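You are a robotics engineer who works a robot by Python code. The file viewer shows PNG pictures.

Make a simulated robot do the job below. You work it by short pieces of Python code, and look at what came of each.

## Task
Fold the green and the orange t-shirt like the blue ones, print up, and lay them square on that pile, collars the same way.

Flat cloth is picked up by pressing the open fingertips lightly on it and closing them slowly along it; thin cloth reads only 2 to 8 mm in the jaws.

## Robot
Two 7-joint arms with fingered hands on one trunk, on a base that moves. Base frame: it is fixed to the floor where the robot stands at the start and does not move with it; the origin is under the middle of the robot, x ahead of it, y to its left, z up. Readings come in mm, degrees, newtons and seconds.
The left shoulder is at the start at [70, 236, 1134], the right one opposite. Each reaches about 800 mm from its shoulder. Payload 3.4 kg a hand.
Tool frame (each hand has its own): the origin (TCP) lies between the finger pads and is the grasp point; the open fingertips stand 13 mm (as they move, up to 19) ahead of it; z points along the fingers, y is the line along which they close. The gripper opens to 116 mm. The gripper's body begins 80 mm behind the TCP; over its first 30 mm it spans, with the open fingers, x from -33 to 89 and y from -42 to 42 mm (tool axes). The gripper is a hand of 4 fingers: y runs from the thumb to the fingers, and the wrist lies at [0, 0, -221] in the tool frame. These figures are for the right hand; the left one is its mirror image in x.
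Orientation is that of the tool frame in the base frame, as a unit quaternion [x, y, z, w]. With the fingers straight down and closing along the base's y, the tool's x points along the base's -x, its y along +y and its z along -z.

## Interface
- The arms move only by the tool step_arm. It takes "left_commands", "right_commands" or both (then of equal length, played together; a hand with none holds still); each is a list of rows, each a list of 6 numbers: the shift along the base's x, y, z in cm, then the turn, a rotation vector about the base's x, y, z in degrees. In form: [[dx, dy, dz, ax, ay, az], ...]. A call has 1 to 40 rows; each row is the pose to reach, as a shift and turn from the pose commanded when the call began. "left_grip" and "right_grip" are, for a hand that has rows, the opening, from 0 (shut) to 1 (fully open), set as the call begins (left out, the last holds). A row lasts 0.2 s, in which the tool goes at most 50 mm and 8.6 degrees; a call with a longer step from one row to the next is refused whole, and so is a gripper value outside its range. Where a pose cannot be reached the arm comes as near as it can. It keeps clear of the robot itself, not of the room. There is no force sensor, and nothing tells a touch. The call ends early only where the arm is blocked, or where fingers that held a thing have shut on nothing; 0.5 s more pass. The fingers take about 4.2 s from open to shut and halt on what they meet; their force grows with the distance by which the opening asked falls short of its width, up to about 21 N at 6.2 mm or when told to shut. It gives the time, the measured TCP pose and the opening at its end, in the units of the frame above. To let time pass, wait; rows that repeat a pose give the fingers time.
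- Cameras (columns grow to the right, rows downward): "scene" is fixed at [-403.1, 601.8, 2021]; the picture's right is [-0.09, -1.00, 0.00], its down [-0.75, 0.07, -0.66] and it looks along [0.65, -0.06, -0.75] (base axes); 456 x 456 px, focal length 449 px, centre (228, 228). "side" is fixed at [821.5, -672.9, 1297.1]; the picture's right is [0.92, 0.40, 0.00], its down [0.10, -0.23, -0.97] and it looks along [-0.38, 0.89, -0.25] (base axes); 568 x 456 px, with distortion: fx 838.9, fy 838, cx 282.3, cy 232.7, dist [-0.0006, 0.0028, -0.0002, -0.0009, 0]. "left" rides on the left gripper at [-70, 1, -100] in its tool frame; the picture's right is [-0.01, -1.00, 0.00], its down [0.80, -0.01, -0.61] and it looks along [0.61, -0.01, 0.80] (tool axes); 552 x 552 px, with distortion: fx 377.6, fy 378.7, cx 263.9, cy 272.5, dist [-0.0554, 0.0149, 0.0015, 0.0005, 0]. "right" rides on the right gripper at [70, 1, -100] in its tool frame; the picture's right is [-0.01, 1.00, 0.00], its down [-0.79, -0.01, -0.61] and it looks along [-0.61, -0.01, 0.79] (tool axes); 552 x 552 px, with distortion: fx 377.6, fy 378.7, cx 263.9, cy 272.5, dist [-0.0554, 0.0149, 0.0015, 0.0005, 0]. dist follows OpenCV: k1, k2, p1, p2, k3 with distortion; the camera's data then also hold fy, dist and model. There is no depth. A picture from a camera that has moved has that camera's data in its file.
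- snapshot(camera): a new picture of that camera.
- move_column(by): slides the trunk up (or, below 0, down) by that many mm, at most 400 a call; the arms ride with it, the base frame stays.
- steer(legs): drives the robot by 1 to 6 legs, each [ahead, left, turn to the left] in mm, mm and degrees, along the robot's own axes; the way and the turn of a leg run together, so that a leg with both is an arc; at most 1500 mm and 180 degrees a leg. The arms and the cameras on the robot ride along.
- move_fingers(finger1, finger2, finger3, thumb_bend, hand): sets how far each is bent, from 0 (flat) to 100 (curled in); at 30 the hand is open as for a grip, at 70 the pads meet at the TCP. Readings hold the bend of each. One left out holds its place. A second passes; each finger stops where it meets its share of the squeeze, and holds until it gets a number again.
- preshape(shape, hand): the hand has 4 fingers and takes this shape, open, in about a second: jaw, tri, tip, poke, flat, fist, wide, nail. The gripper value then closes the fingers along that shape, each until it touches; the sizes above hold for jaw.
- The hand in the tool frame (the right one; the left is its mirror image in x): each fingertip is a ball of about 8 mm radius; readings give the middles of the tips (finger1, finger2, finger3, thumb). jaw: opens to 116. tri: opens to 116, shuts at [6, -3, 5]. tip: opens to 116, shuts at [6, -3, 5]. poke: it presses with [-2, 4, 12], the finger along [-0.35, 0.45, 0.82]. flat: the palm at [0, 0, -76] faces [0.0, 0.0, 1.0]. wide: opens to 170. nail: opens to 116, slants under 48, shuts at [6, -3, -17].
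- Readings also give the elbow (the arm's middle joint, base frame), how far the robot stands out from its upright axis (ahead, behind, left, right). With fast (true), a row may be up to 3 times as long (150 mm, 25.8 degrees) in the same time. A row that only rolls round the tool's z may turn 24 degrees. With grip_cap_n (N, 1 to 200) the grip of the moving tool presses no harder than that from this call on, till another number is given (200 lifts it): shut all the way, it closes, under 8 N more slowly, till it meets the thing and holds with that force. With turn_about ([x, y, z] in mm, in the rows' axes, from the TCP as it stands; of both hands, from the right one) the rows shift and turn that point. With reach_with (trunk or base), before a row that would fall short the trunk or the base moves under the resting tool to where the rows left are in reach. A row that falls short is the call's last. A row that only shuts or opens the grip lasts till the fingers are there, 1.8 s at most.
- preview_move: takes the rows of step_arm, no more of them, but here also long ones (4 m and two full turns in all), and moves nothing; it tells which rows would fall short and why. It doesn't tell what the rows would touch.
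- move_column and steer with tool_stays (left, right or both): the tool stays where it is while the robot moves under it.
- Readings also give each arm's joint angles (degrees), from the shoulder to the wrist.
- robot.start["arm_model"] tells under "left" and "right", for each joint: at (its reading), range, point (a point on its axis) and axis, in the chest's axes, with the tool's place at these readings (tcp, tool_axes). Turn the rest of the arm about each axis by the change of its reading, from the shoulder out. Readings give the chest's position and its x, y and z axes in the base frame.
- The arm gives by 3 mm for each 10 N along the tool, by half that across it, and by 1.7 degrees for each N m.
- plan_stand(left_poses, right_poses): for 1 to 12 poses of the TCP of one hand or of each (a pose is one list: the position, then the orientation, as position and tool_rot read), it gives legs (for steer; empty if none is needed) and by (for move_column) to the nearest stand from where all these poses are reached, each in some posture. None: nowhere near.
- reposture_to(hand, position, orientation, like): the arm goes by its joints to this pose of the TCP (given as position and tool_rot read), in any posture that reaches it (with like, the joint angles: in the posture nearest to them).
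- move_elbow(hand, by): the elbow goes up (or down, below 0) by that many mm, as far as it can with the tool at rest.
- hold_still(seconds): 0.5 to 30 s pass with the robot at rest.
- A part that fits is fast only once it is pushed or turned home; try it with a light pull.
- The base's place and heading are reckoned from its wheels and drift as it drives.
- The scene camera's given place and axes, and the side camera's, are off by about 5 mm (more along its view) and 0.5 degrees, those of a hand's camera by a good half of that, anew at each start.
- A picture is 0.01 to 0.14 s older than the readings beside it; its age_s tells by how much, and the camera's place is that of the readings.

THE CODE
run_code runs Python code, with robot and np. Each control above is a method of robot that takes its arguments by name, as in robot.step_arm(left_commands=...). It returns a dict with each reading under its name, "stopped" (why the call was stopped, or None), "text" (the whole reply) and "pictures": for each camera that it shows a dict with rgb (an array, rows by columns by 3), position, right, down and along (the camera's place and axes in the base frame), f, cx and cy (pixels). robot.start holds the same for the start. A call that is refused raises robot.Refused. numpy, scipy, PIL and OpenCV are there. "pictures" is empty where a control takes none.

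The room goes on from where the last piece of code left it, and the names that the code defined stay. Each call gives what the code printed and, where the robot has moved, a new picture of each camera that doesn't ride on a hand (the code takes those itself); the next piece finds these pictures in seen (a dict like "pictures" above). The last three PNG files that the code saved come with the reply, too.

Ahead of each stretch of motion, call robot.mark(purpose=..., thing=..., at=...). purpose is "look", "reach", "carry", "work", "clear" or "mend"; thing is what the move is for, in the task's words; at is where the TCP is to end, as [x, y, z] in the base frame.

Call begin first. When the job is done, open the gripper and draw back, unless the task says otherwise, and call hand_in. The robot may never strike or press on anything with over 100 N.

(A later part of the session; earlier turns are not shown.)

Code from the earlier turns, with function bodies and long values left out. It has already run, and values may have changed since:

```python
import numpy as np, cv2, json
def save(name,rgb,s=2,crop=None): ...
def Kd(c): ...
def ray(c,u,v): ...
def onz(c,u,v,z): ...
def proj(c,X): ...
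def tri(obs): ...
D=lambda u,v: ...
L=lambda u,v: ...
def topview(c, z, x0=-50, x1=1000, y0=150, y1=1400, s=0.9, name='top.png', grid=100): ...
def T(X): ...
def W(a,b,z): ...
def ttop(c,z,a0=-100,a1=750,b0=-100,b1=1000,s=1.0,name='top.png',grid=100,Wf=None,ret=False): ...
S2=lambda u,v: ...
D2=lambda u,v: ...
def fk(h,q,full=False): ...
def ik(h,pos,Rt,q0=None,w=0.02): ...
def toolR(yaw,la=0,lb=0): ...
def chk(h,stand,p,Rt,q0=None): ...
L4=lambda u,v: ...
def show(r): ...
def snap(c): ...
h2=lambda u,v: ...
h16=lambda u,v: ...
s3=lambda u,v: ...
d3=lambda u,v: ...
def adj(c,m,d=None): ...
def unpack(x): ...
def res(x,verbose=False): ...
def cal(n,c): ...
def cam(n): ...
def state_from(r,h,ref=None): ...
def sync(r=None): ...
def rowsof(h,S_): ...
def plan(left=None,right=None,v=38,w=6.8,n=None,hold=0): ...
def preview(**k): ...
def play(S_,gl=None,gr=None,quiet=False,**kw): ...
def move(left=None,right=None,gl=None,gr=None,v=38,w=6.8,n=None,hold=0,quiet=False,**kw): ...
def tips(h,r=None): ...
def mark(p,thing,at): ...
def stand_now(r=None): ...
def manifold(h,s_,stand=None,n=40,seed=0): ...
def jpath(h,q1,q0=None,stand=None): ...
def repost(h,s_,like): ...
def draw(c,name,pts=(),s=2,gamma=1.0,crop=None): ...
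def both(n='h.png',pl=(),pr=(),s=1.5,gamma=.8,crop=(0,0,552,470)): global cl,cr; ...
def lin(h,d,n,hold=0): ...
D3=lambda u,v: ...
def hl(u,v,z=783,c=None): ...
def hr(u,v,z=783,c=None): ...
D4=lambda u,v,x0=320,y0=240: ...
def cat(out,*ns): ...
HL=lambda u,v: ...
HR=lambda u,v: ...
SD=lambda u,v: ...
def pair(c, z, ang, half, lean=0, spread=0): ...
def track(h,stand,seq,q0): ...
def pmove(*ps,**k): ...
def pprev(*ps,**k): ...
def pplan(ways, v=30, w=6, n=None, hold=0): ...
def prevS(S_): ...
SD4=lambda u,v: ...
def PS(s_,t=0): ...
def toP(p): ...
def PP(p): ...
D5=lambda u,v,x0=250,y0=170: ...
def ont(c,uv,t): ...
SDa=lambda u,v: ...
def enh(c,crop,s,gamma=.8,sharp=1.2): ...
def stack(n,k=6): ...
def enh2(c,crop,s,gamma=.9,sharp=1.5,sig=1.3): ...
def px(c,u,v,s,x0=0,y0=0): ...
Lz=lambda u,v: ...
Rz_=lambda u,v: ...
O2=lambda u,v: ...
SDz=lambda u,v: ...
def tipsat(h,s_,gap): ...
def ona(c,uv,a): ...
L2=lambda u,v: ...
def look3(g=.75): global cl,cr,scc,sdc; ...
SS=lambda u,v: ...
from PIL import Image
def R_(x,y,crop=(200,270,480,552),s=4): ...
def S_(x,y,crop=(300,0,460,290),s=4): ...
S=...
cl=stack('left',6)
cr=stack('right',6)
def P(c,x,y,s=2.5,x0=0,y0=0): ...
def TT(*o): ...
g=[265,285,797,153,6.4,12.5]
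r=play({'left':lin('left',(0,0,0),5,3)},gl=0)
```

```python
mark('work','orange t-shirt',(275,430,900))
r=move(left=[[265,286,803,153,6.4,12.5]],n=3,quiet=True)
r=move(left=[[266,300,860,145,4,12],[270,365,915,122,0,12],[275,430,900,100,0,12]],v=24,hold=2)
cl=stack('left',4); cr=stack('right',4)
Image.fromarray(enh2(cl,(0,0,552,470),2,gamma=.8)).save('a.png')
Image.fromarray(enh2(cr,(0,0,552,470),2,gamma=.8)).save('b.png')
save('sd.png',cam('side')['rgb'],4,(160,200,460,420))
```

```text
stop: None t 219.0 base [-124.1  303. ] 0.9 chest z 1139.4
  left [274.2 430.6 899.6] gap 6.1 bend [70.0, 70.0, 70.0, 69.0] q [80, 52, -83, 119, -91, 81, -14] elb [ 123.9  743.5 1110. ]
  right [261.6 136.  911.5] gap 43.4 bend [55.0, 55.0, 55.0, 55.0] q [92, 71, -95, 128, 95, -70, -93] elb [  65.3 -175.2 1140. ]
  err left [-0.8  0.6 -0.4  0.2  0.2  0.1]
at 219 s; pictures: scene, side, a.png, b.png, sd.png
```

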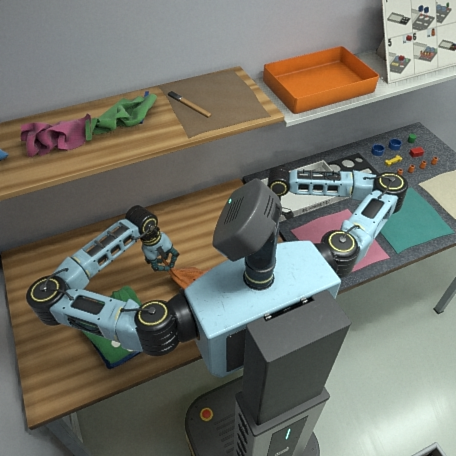

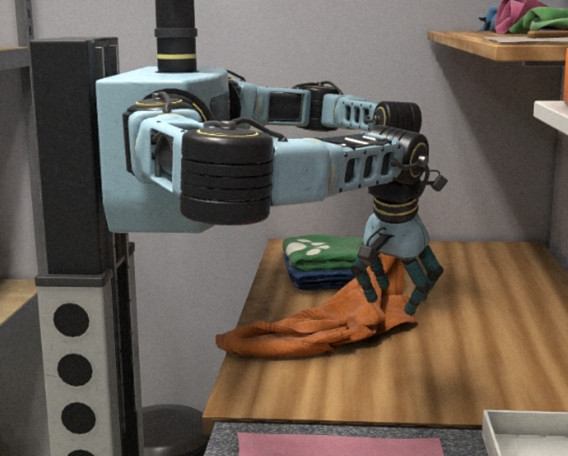

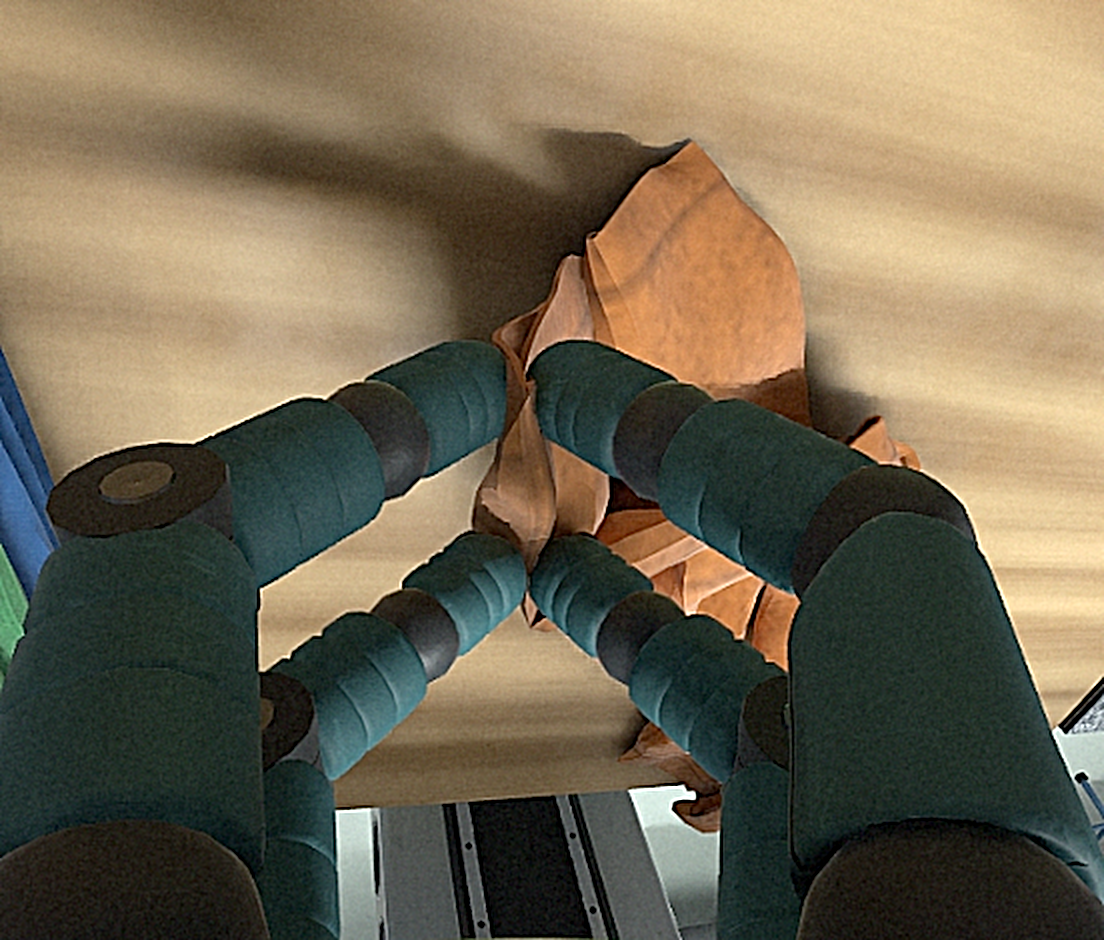

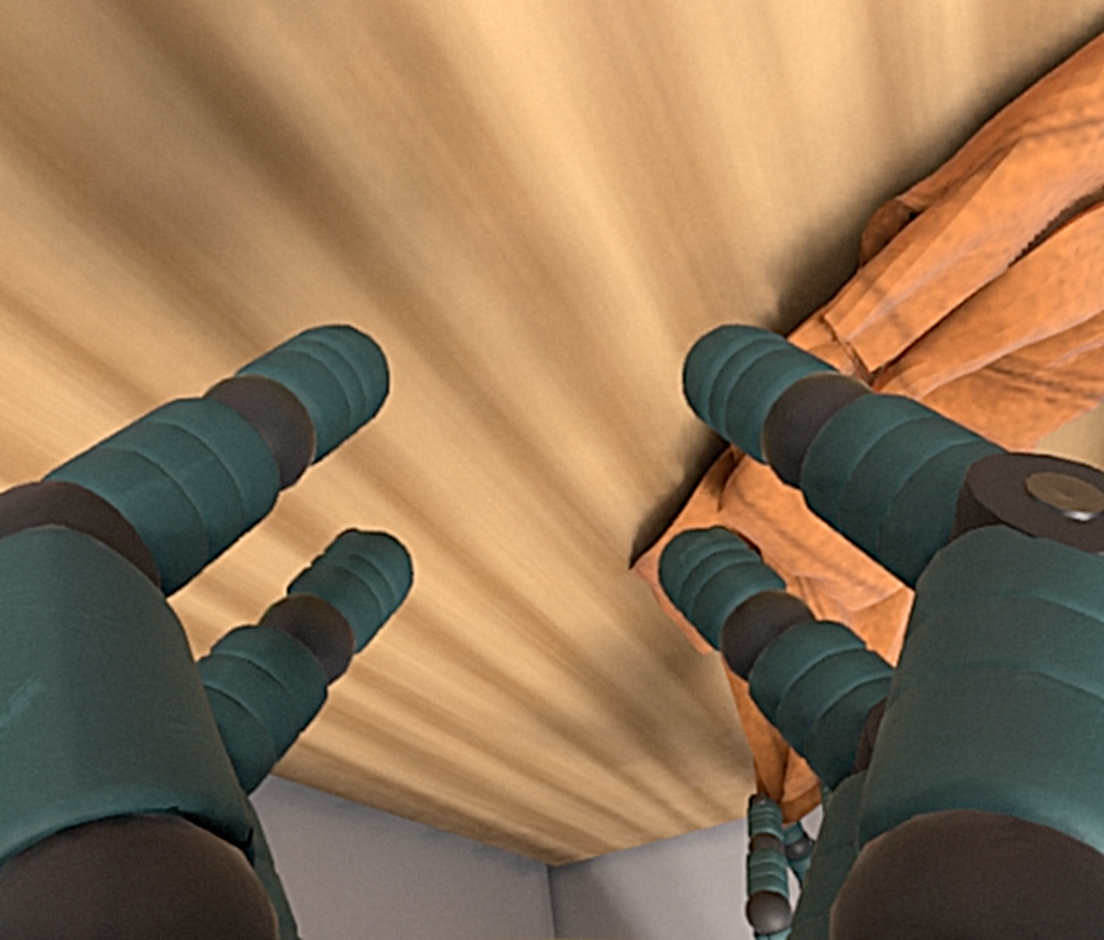

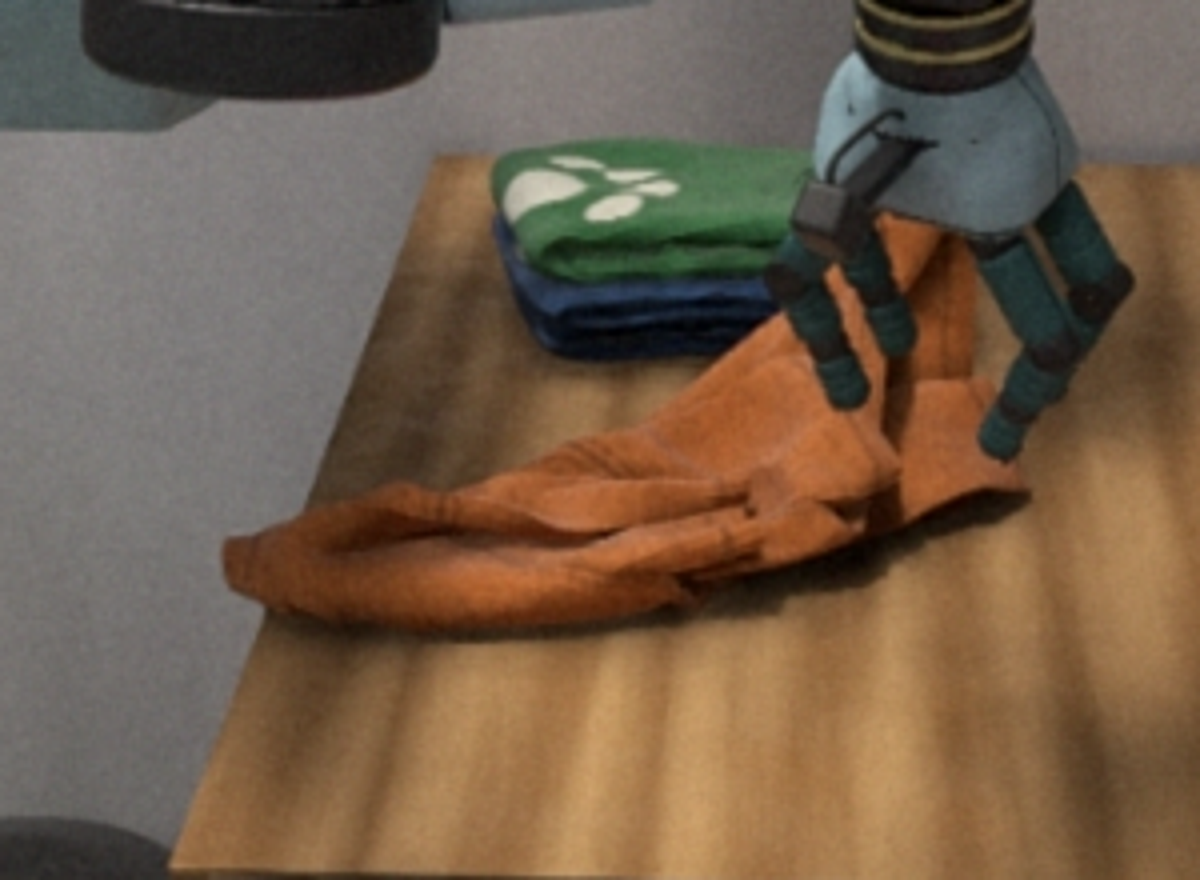

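```python
cl=stack('left',10); cr=stack('right',10); sdc=stack('side',10)
Image.fromarray(enh2(cl,(230,55,480,260),5,gamma=1.0,sharp=2)).save('a.png')
Image.fromarray(enh2(cr,(300,0,552,420),3,gamma=1.0)[::-1,::-1]).save('b.png')
Image.fromarray(enh2(sdc,(290,240,440,360),8,gamma=1.0)).save('c.png')
print(TT(P(cl,690,140,2),P(cr,633,567,2)))
```

```text
(array([312.9, 365.6, 777.3]), array([2.5, 1.2]))
at 219 s; pictures: a.png, b.png, c.png
```

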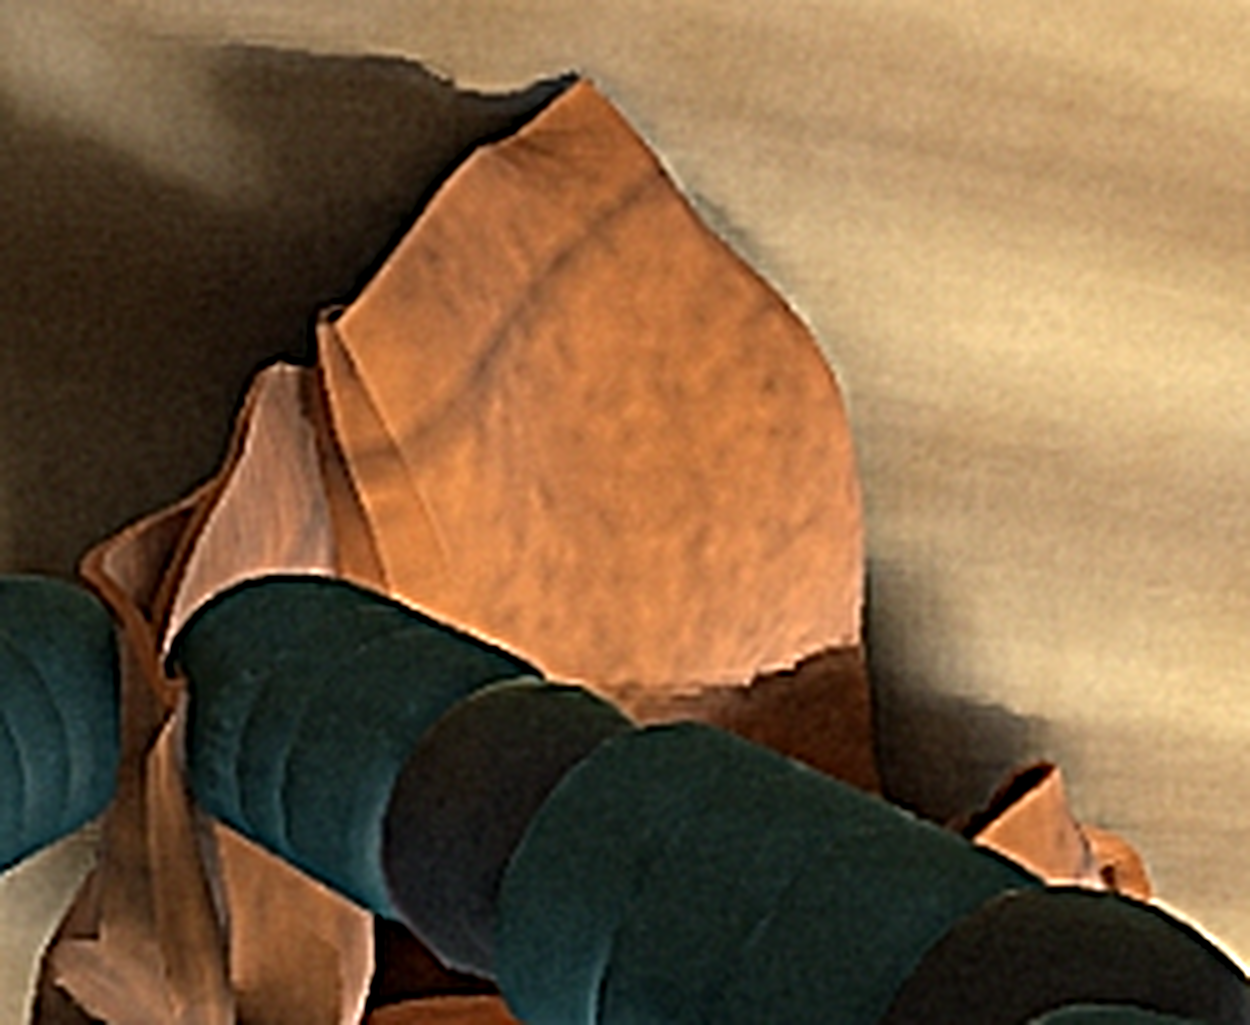

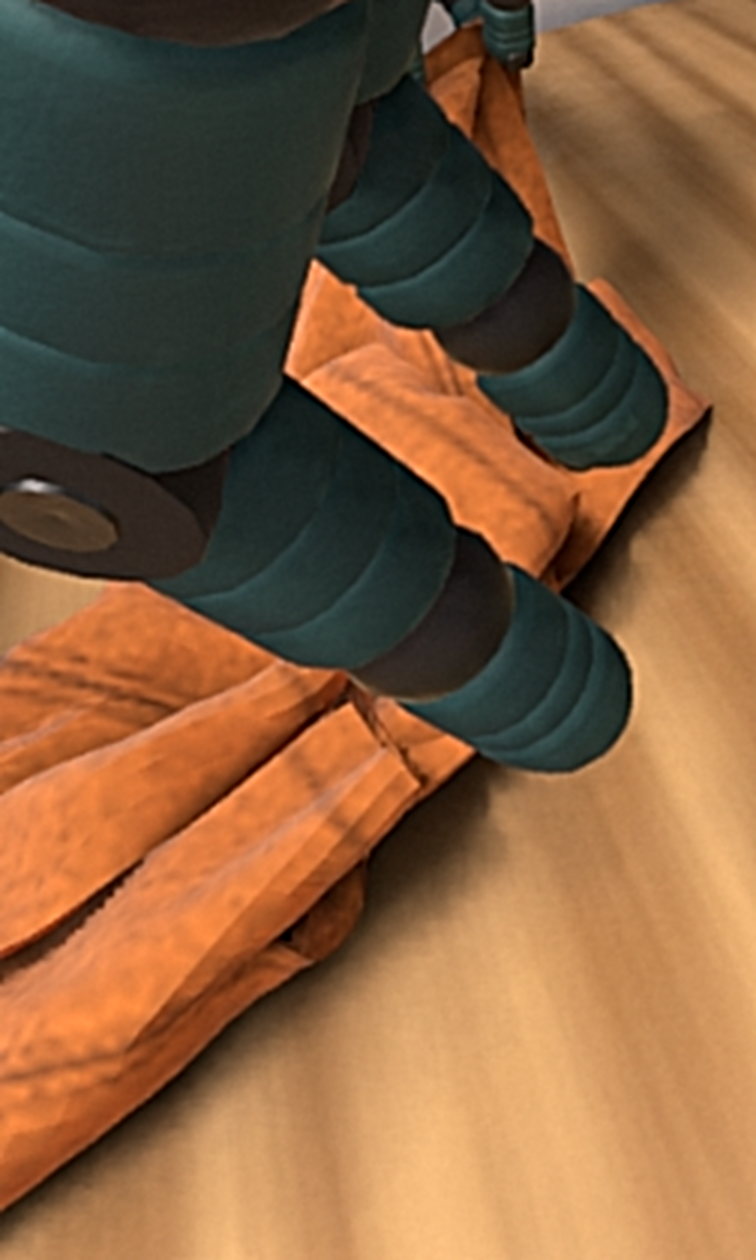

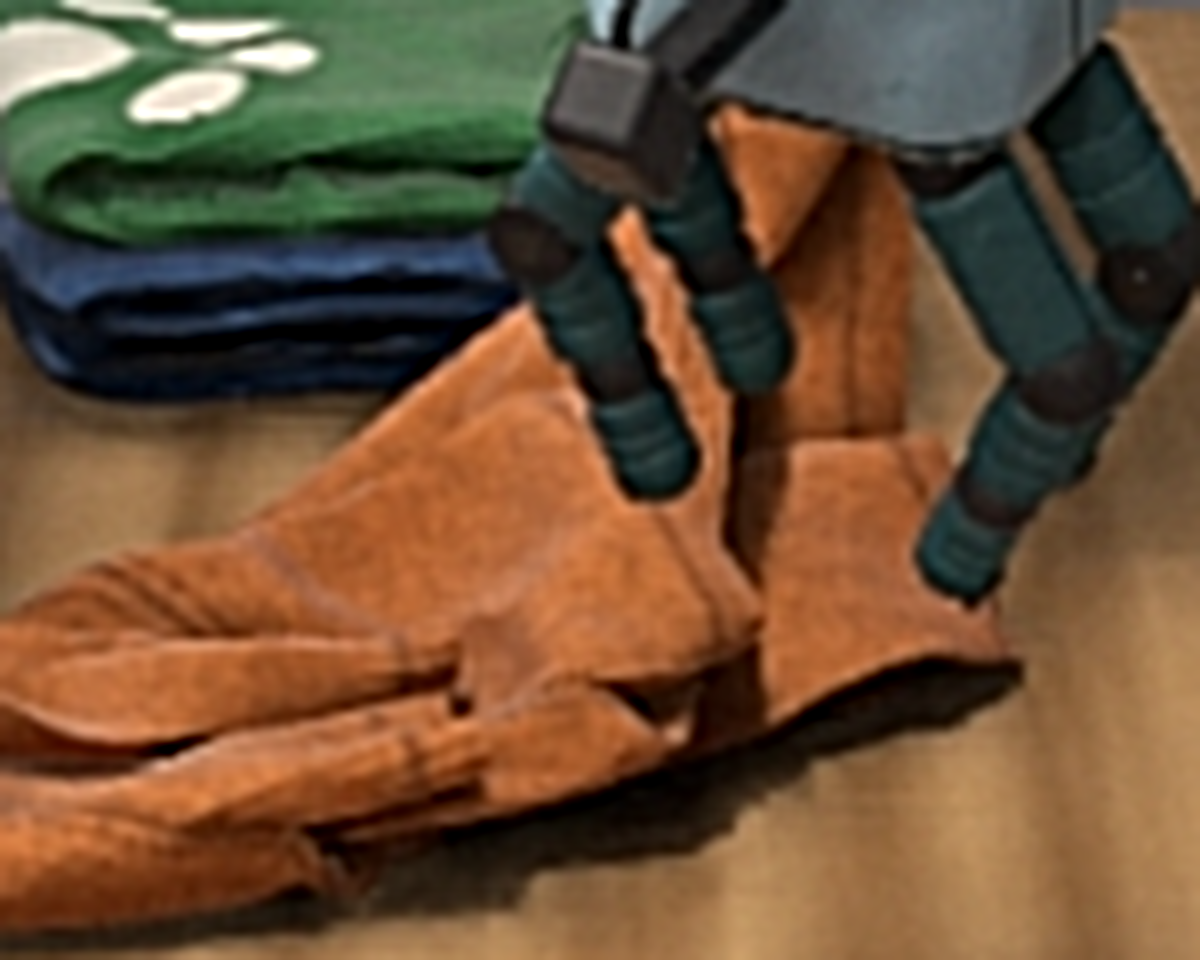

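```python
ttop(cl,785,200,350,280,450,6,'a.png',20)
for n,(x,y) in dict(tip=(583,75),e1=(690,200),e2=(800,310),e3=(850,420),e4=(865,640),h1=(480,148),h2=(335,322)).items():
    o=P(cl,x,y,5,230,55)
    print(n,[T(onz(*o,z)).round()[:2].tolist() for z in (781,790,800)])
for x,y in [(1022,665),(930,657),(860,680),(770,725),(940,437)]:
    o=P(sdc,x,y,8,290,240); print((x,y),[T(onz(*o,z)).round()[:2].tolist() for z in (781,790,800,810)])
```

```text
tip [[315.0, 366.0], [316.0, 370.0], [317.0, 375.0]]
e1 [[304.0, 349.0], [306.0, 354.0], [308.0, 359.0]]
e2 [[294.0, 330.0], [296.0, 335.0], [298.0, 342.0]]
e3 [[282.0, 317.0], [285.0, 323.0], [288.0, 330.0]]
e4 [[253.0, 302.0], [257.0, 308.0], [261.0, 316.0]]
h1 [[306.0, 376.0], [307.0, 379.0], [309.0, 384.0]]
h2 [[285.0, 388.0], [287.0, 391.0], [290.0, 394.0]]
(1022, 665) [[312.0, 361.0], [310.0, 337.0], [307.0, 310.0], [305.0, 284.0]]
(930, 657) [[292.0, 365.0], [290.0, 341.0], [288.0, 314.0], [286.0, 287.0]]
(860, 680) [[276.0, 350.0], [275.0, 326.0], [273.0, 300.0], [272.0, 274.0]]
(770, 725) [[256.0, 322.0], [255.0, 299.0], [254.0, 273.0], [252.0, 248.0]]
(940, 437) [[304.0, 512.0], [302.0, 486.0], [300.0, 456.0], [298.0, 427.0]]
at 219 s; pictures: a.png
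```

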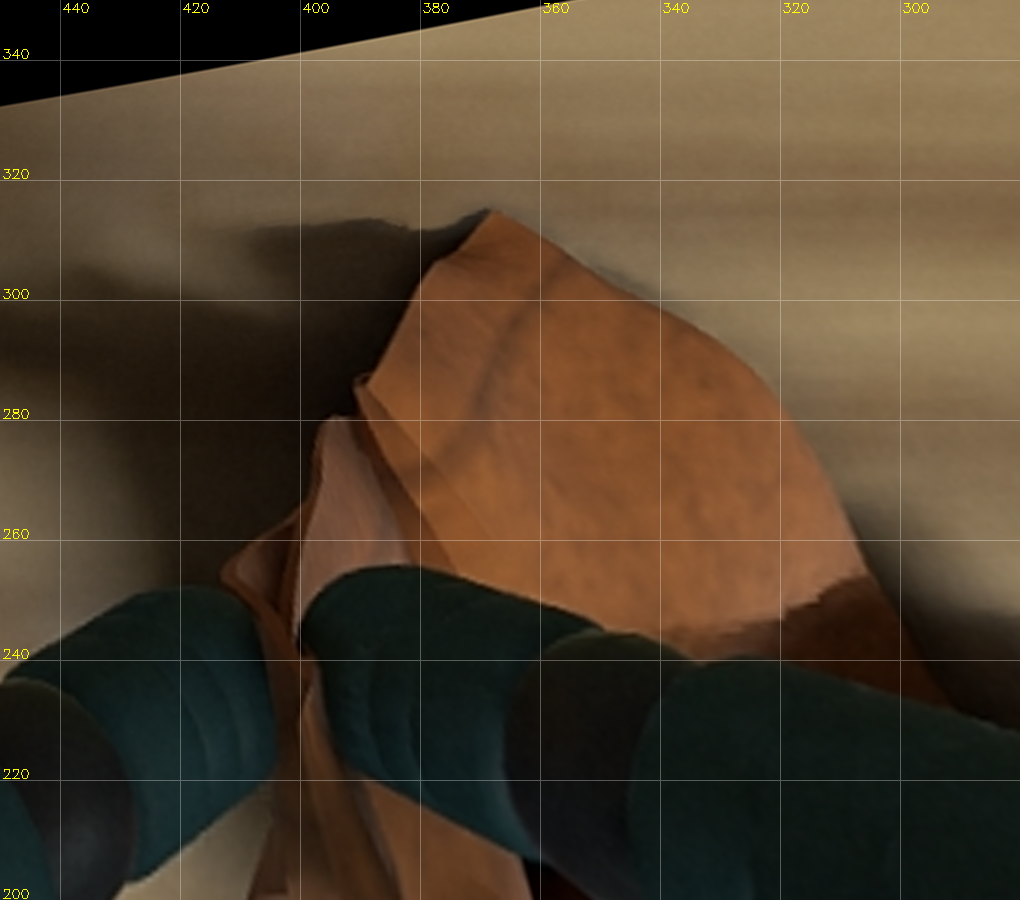

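```python
mark('reach','second hem corner of the orange t-shirt',(283,352,850))
S=plan(left=[[240,464,886,100,-4,18]],right=[[290,270,900,144,0,-12],[286,346,852,142,2,-7]],v=26,hold=1)
prevS(S)
r=play(S,gr=30)
cl=stack('left',4); cr=stack('right',6)
Image.fromarray(enh2(cl,(0,0,552,470),2,gamma=.8)).save('a.png')
Image.fromarray(enh2(cr,(0,0,552,470),2,gamma=.8)).save('b.png')
save('sd.png',cam('side')['rgb'],4,(160,200,460,420))
```

```text
Traceback (most recent call last):
  File "code95", line 3, in <module>
    S=plan(left=[[240,464,886,100,-4,18]],right=[[290,270,900,144,0,-12],[286,346,852,142,2,-7]],v=26,hold=1)
  File "code13", line 32, in plan
    S_={h:PchipInterpolator(t,wy)(u*t[-1]) for h,wy in ways.items()}
          ~~~~~~~~~~~~~~~~~^^^^^^
ValueError: The length of `y` along `axis`=0 doesn't match the length of `x`
at 219 s; pictures: none, as the robot has not moved
```

```python
S=plan(left=[[252,452,891,100,-3,16],[240,464,886,100,-4,18]],right=[[290,270,900,144,0,-12],[286,346,852,142,2,-7]],v=26,hold=1)
prevS(S)
r=play(S,gr=30)
cl=stack('left',4); cr=stack('right',6)
Image.fromarray(enh2(cl,(0,0,552,470),2,gamma=.8)).save('a.png')
Image.fromarray(enh2(cr,(0,0,552,470),2,gamma=.8)).save('b.png')
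save('sd.png',cam('side')['rgb'],4,(160,200,460,420))
```

```text
11 rows: ['every row is in reach']
stop: None t 222.6 base [-124.1  303. ] 0.9 chest z 1140.5
  left [239.5 464.7 885.8] gap 3.8 bend [70.0, 70.0, 70.0, 75.0] q [75, 68, -83, 132, -94, 71, -18] elb [  59.   788.7 1110. ]
  right [286.  347.  850.9] gap 30.7 bend [60.0, 60.0, 60.0, 60.0] q [87, 16, -98, 96, 89, -74, -62] elb [ 215.8   26.2 1121. ]
  err left [-0.5  0.7 -0.2 -0.1  0.3 -0.1]
  err right [-0.   1.  -1.1 -0.   0.1 -0.3]
at 223 s; pictures: scene, side, a.png, b.png, sd.png
```

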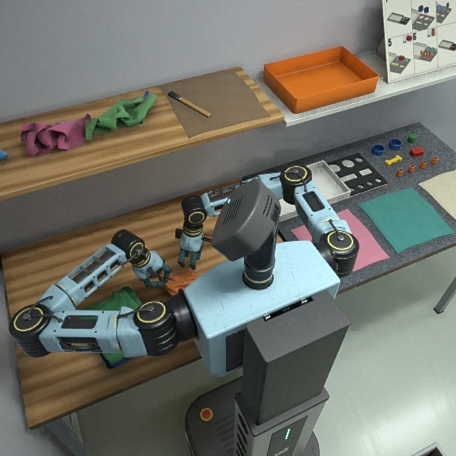

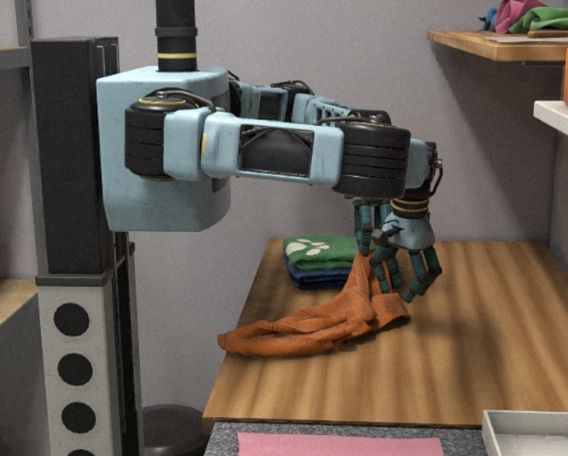

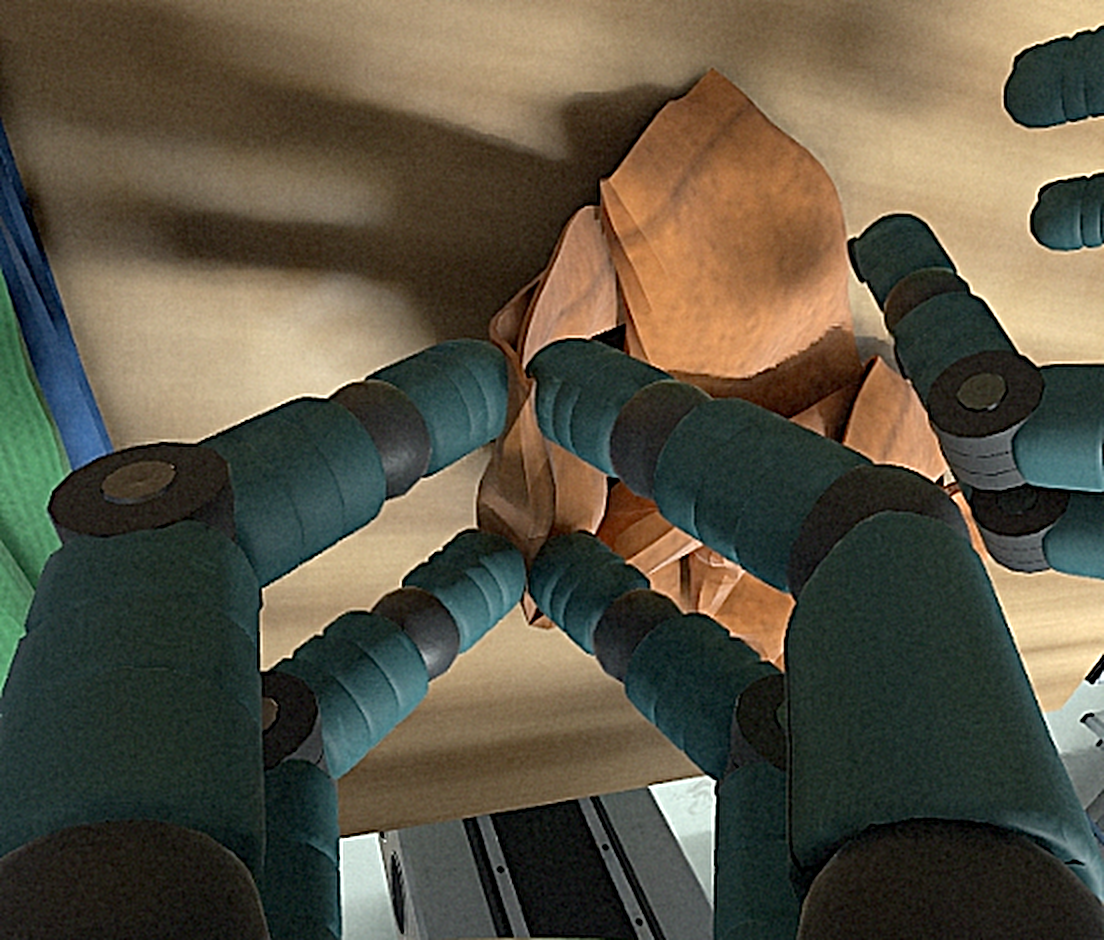

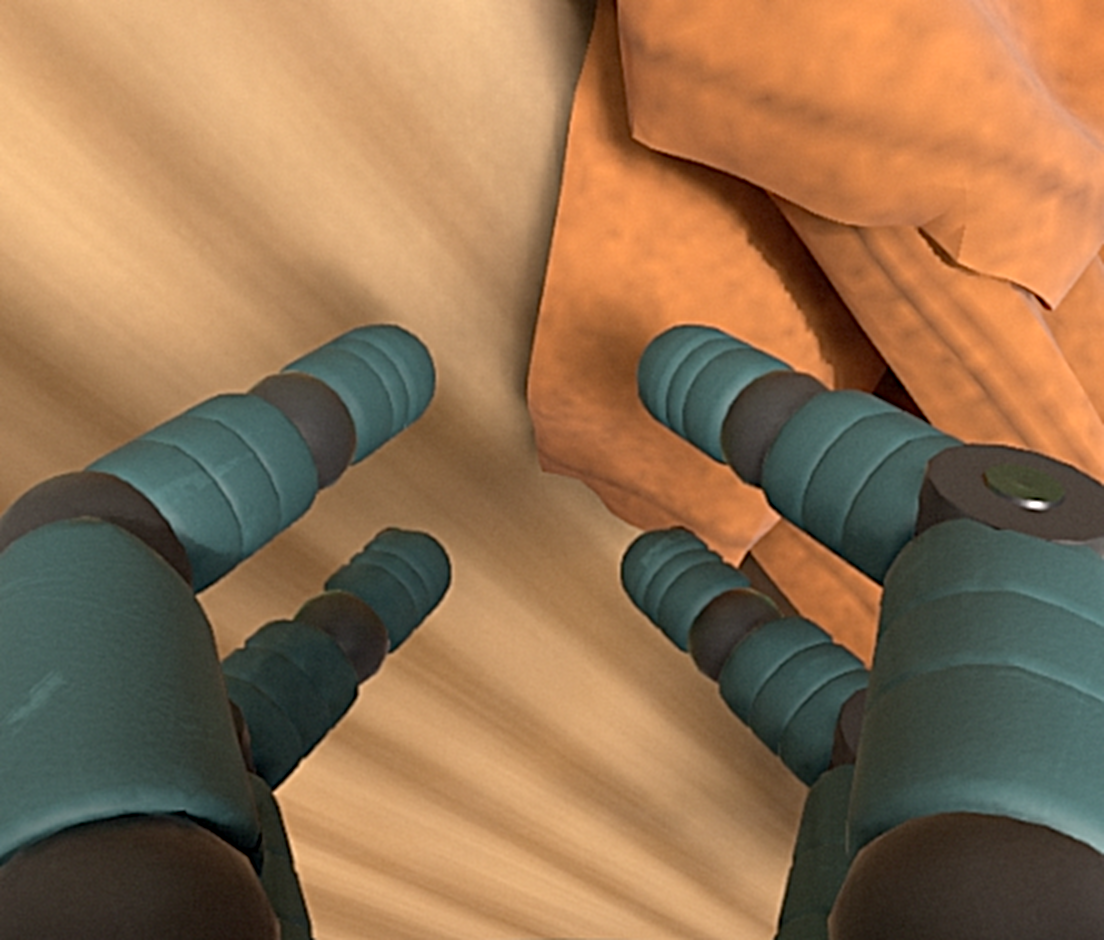

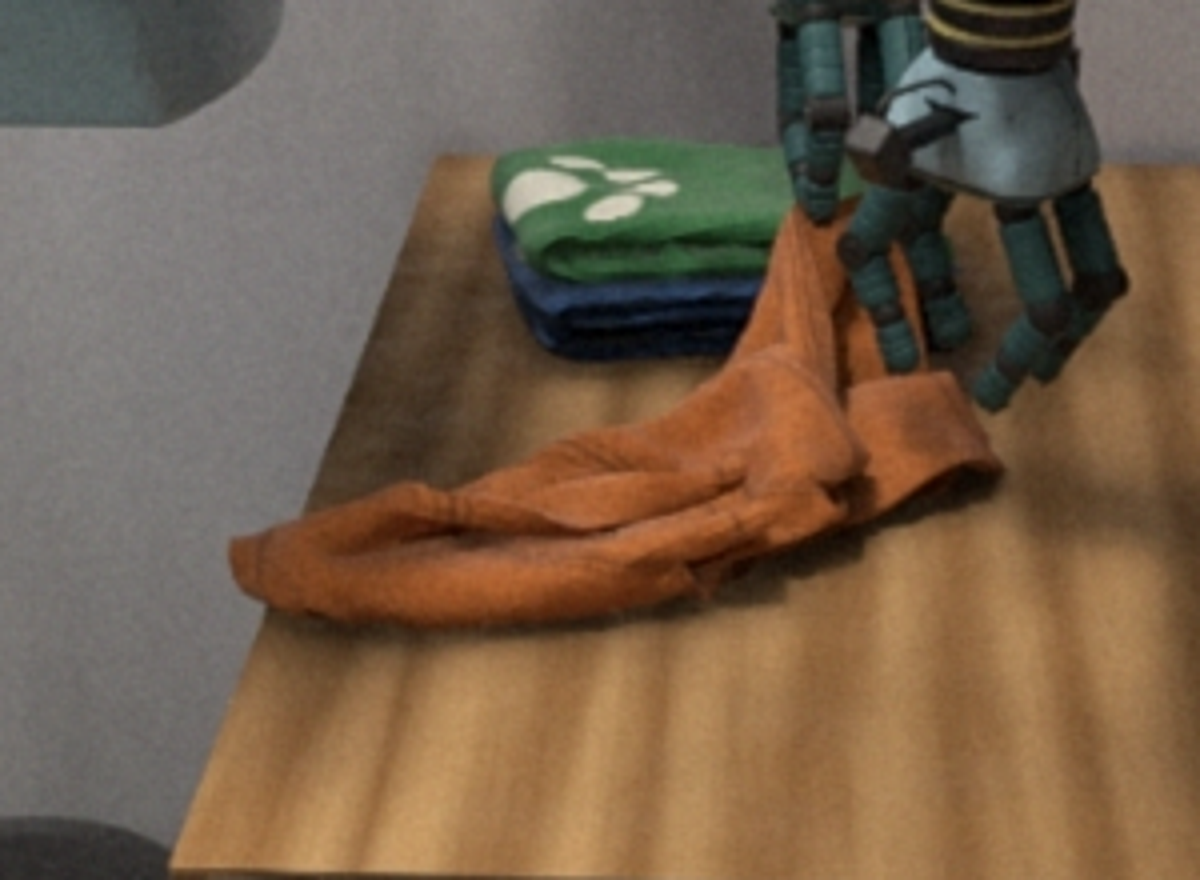

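```python
sdc=stack('side',16)
Image.fromarray(enh2(sdc,(350,280,420,345),16,gamma=.6,sharp=1.5,sig=1.0)).save('a.png')
cr=stack('right',8)
Image.fromarray(enh2(cr,(230,0,400,300),4,gamma=1.3,sharp=2)).save('b.png')
print(TT(P(cl,712,68,2),P(cr,542,470,2)), TT(P(cl,602,180,2),P(cr,742,565,2)))
```

```text
(array([305.2, 389.2, 779.1]), array([0.4, 0.3])) (array([276.4, 428. , 809.4]), array([4.9, 4.1]))
at 223 s; pictures: a.png, b.png
```

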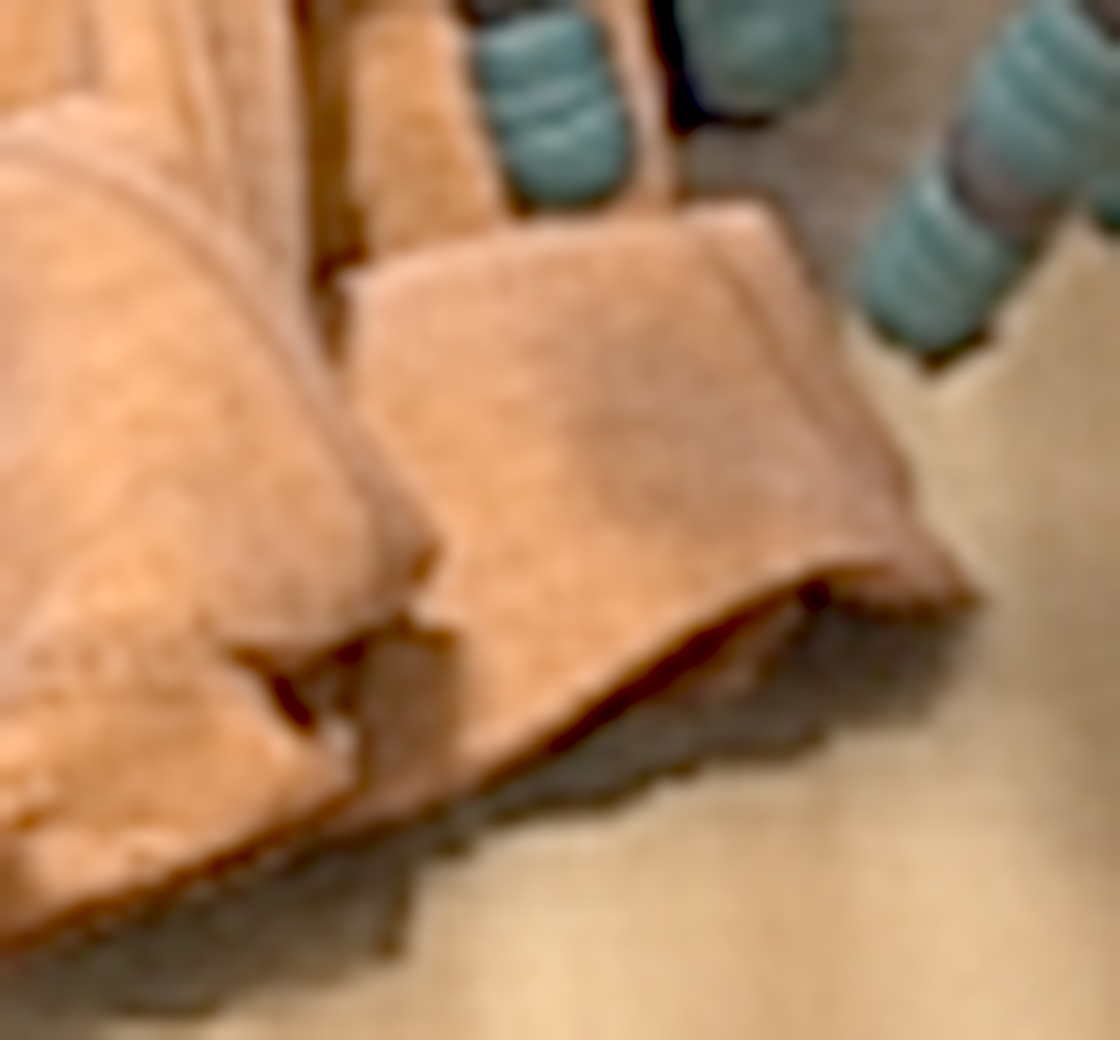

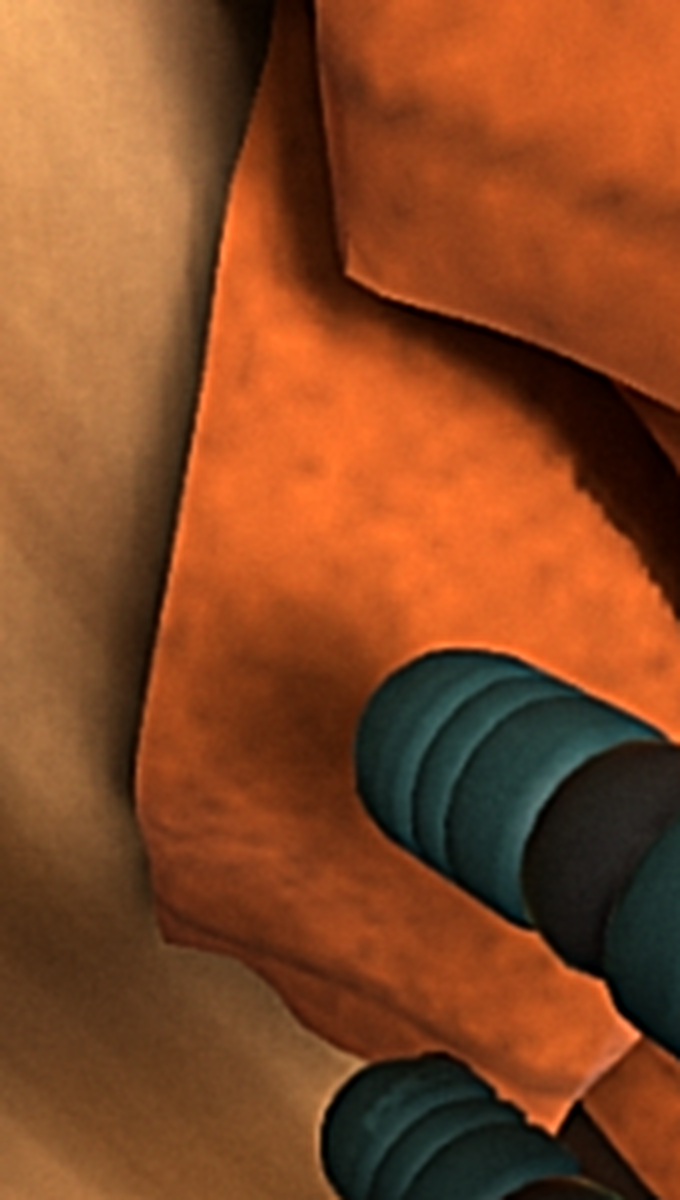

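```python
for x,y in [(542,470),(529,400),(535,330),(548,250),(562,160),(585,60),(632,135),(770,190),(930,430),(830,375)]:
    o=P(cr,x,y,2); print((x,y),[T(onz(*o,z)).round()[:2].tolist() for z in (781,790,800,815)])
for x,y in [(712,68),(760,112),(810,152),(838,195),(848,280),(858,350)]:
    o=P(cl,x,y,2); print((x,y),[T(onz(*o,z)).round()[:2].tolist() for z in (781,790,800)])
```

```text
(542, 470) [[304.0, 388.0], [301.0, 382.0], [298.0, 375.0], [292.0, 366.0]]
(529, 400) [[294.0, 369.0], [291.0, 364.0], [288.0, 358.0], [284.0, 350.0]]
(535, 330) [[281.0, 355.0], [279.0, 351.0], [277.0, 346.0], [274.0, 339.0]]
(548, 250) [[267.0, 342.0], [266.0, 339.0], [265.0, 335.0], [263.0, 329.0]]
(562, 160) [[254.0, 329.0], [254.0, 326.0], [253.0, 324.0], [252.0, 319.0]]
(585, 60) [[240.0, 318.0], [240.0, 316.0], [241.0, 313.0], [242.0, 310.0]]
(632, 135) [[240.0, 334.0], [241.0, 331.0], [241.0, 328.0], [242.0, 323.0]]
(770, 190) [[223.0, 363.0], [224.0, 358.0], [226.0, 353.0], [228.0, 346.0]]
(930, 430) [[215.0, 451.0], [217.0, 442.0], [219.0, 431.0], [222.0, 416.0]]
(830, 375) [[231.0, 415.0], [232.0, 407.0], [233.0, 399.0], [234.0, 387.0]]
(712, 68) [[305.0, 390.0], [305.0, 396.0], [305.0, 401.0]]
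(760, 112) [[298.0, 372.0], [298.0, 378.0], [298.0, 385.0]]
(810, 152) [[291.0, 352.0], [291.0, 359.0], [292.0, 367.0]]
(838, 195) [[281.0, 337.0], [282.0, 345.0], [283.0, 353.0]]
(848, 280) [[257.0, 321.0], [259.0, 330.0], [261.0, 339.0]]
(858, 350) [[234.0, 305.0], [237.0, 314.0], [240.0, 324.0]]
at 223 s; pictures: none, as the robot has not moved
```

```python
g=[269.5,369,793,143.5,1,-3]
print(tipsat('right',g,31))
mark('reach','second hem corner of the orange t-shirt',g[:3])
r=move(right=[[273,364,820,143,1.5,-4],g],v=18,quiet=True)
print(tips('right'))
r=play({'right':lin('right',(-4,3,0),5,3)},gr=0)
both()
```

```text
[[239.2 368.  788.5]
 [261.8 398.5 789.7]
 [299.6 370.6 787.5]
 [277.  340.1 786.3]]
[[240.3 367.3 791.2]
 [262.2 398.8 793.3]
 [298.1 372.2 791.7]
 [276.5 340.5 789.2]]
stop: None t 228.0 base [-124.1  303. ] 0.9 chest z 1140.4
  left [239.4 464.2 885.9] gap 3.8 bend [70.0, 70.0, 70.0, 75.0] q [75, 68, -83, 132, -94, 71, -18] elb [  59.9  788.4 1110. ]
  right [266.3 372.7 796. ] gap 0.0 bend [64.0, 65.0, 73.0, 70.0] q [83, 7, -104, 90, 84, -72, -58] elb [ 216.9   70.1 1100. ]
  err right [ 0.8  0.7  3.  -0.3  0.  -0.3]
at 228 s; pictures: scene, side, h.png
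```

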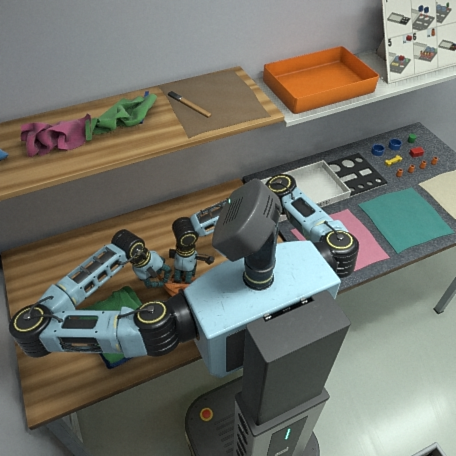

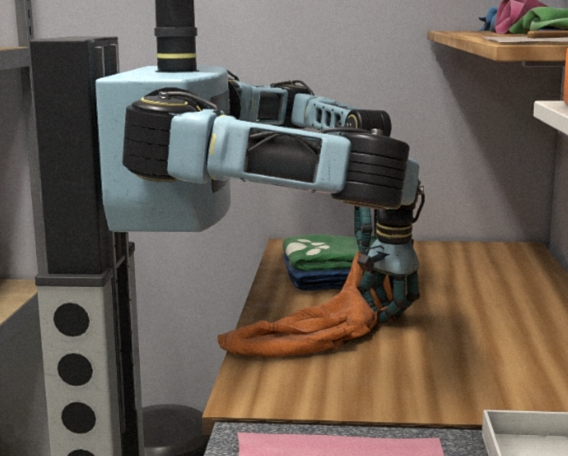

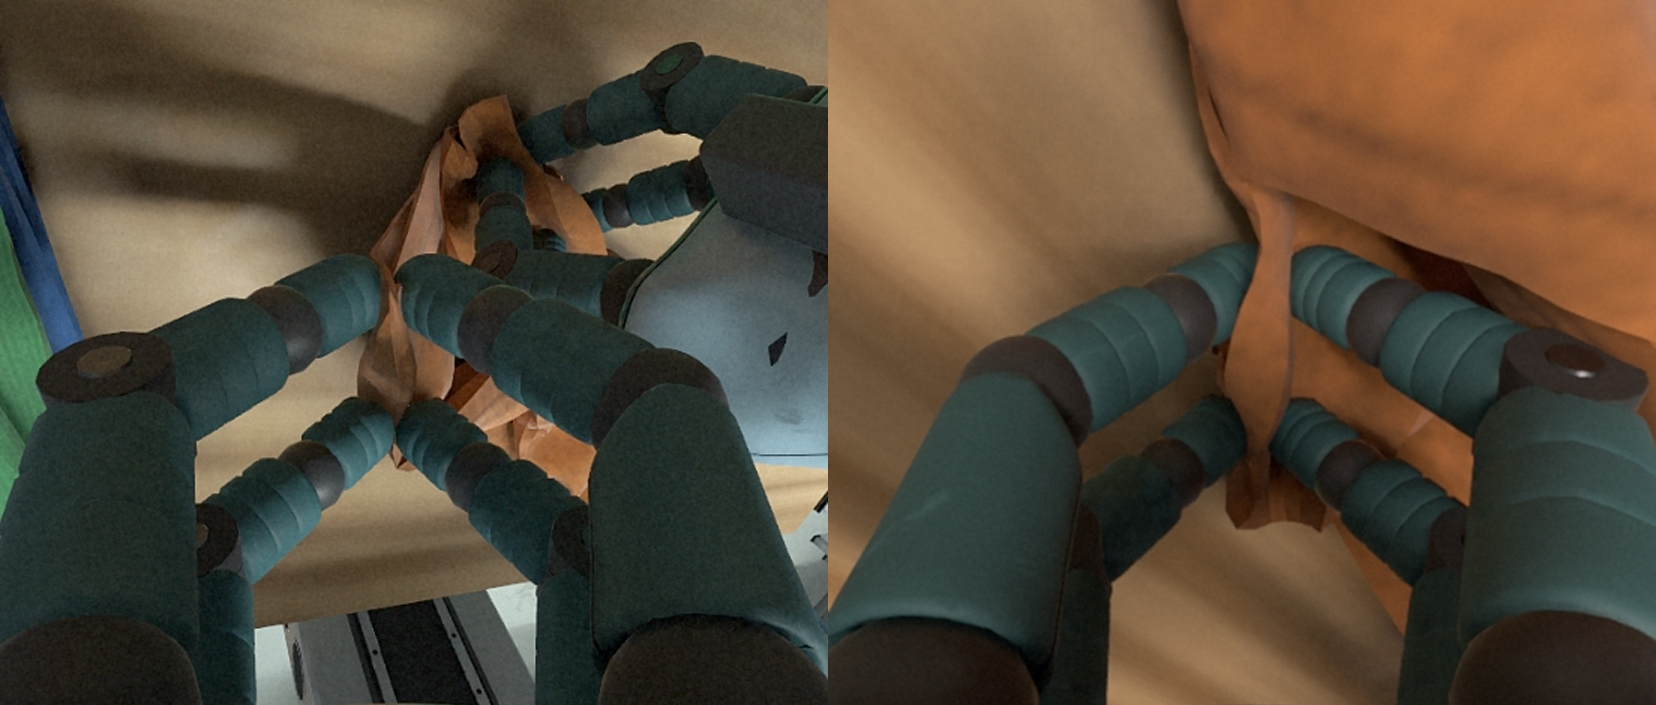

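```python
mark('work','orange t-shirt',(205,225,1000))
r=move(right=[[265.5,372,802,143.5,1,-3]],n=3,hold=1,quiet=True)
r=move(left=[[238,462,892,100,-4,18],[222,440,940,96,-6,16],[205,410,1000,92,-8,15]],right=[[262,362,835,140,0,-5],[235,295,920,118,-4,-10],[205,225,1000,95,-8,-15]],v=24,hold=3)
cl=stack('left',4); cr=stack('right',4)
Image.fromarray(enh2(cl,(0,0,552,470),2,gamma=.8)).save('a.png')
Image.fromarray(enh2(cr,(0,0,552,470),2,gamma=.8)).save('b.png')
save('sd.png',cam('side')['rgb'],3,(160,100,460,420))
```

```text
stop: None t 232.5 base [-124.1  303. ] 0.9 chest z 1141.2
  left [ 204.5  409.2 1000.1] gap 4.2 bend [70.0, 70.0, 70.0, 69.0] q [90, 56, -74, 139, -84, 85, -5] elb [ 109.8  757.8 1150. ]
  right [204.7 225.6 998.8] gap 0.0 bend [64.0, 66.0, 73.0, 70.0] q [101, 54, -84, 139, 98, -79, -8] elb [ 126.5 -131.5 1179. ]
  err left [-0.5 -0.8  0.1 -0.1 -0.1 -0.1]
  err right [-0.3  0.6 -1.2 -0.4 -0.2 -0.1]
at 233 s; pictures: scene, side, a.png, b.png, sd.png
```

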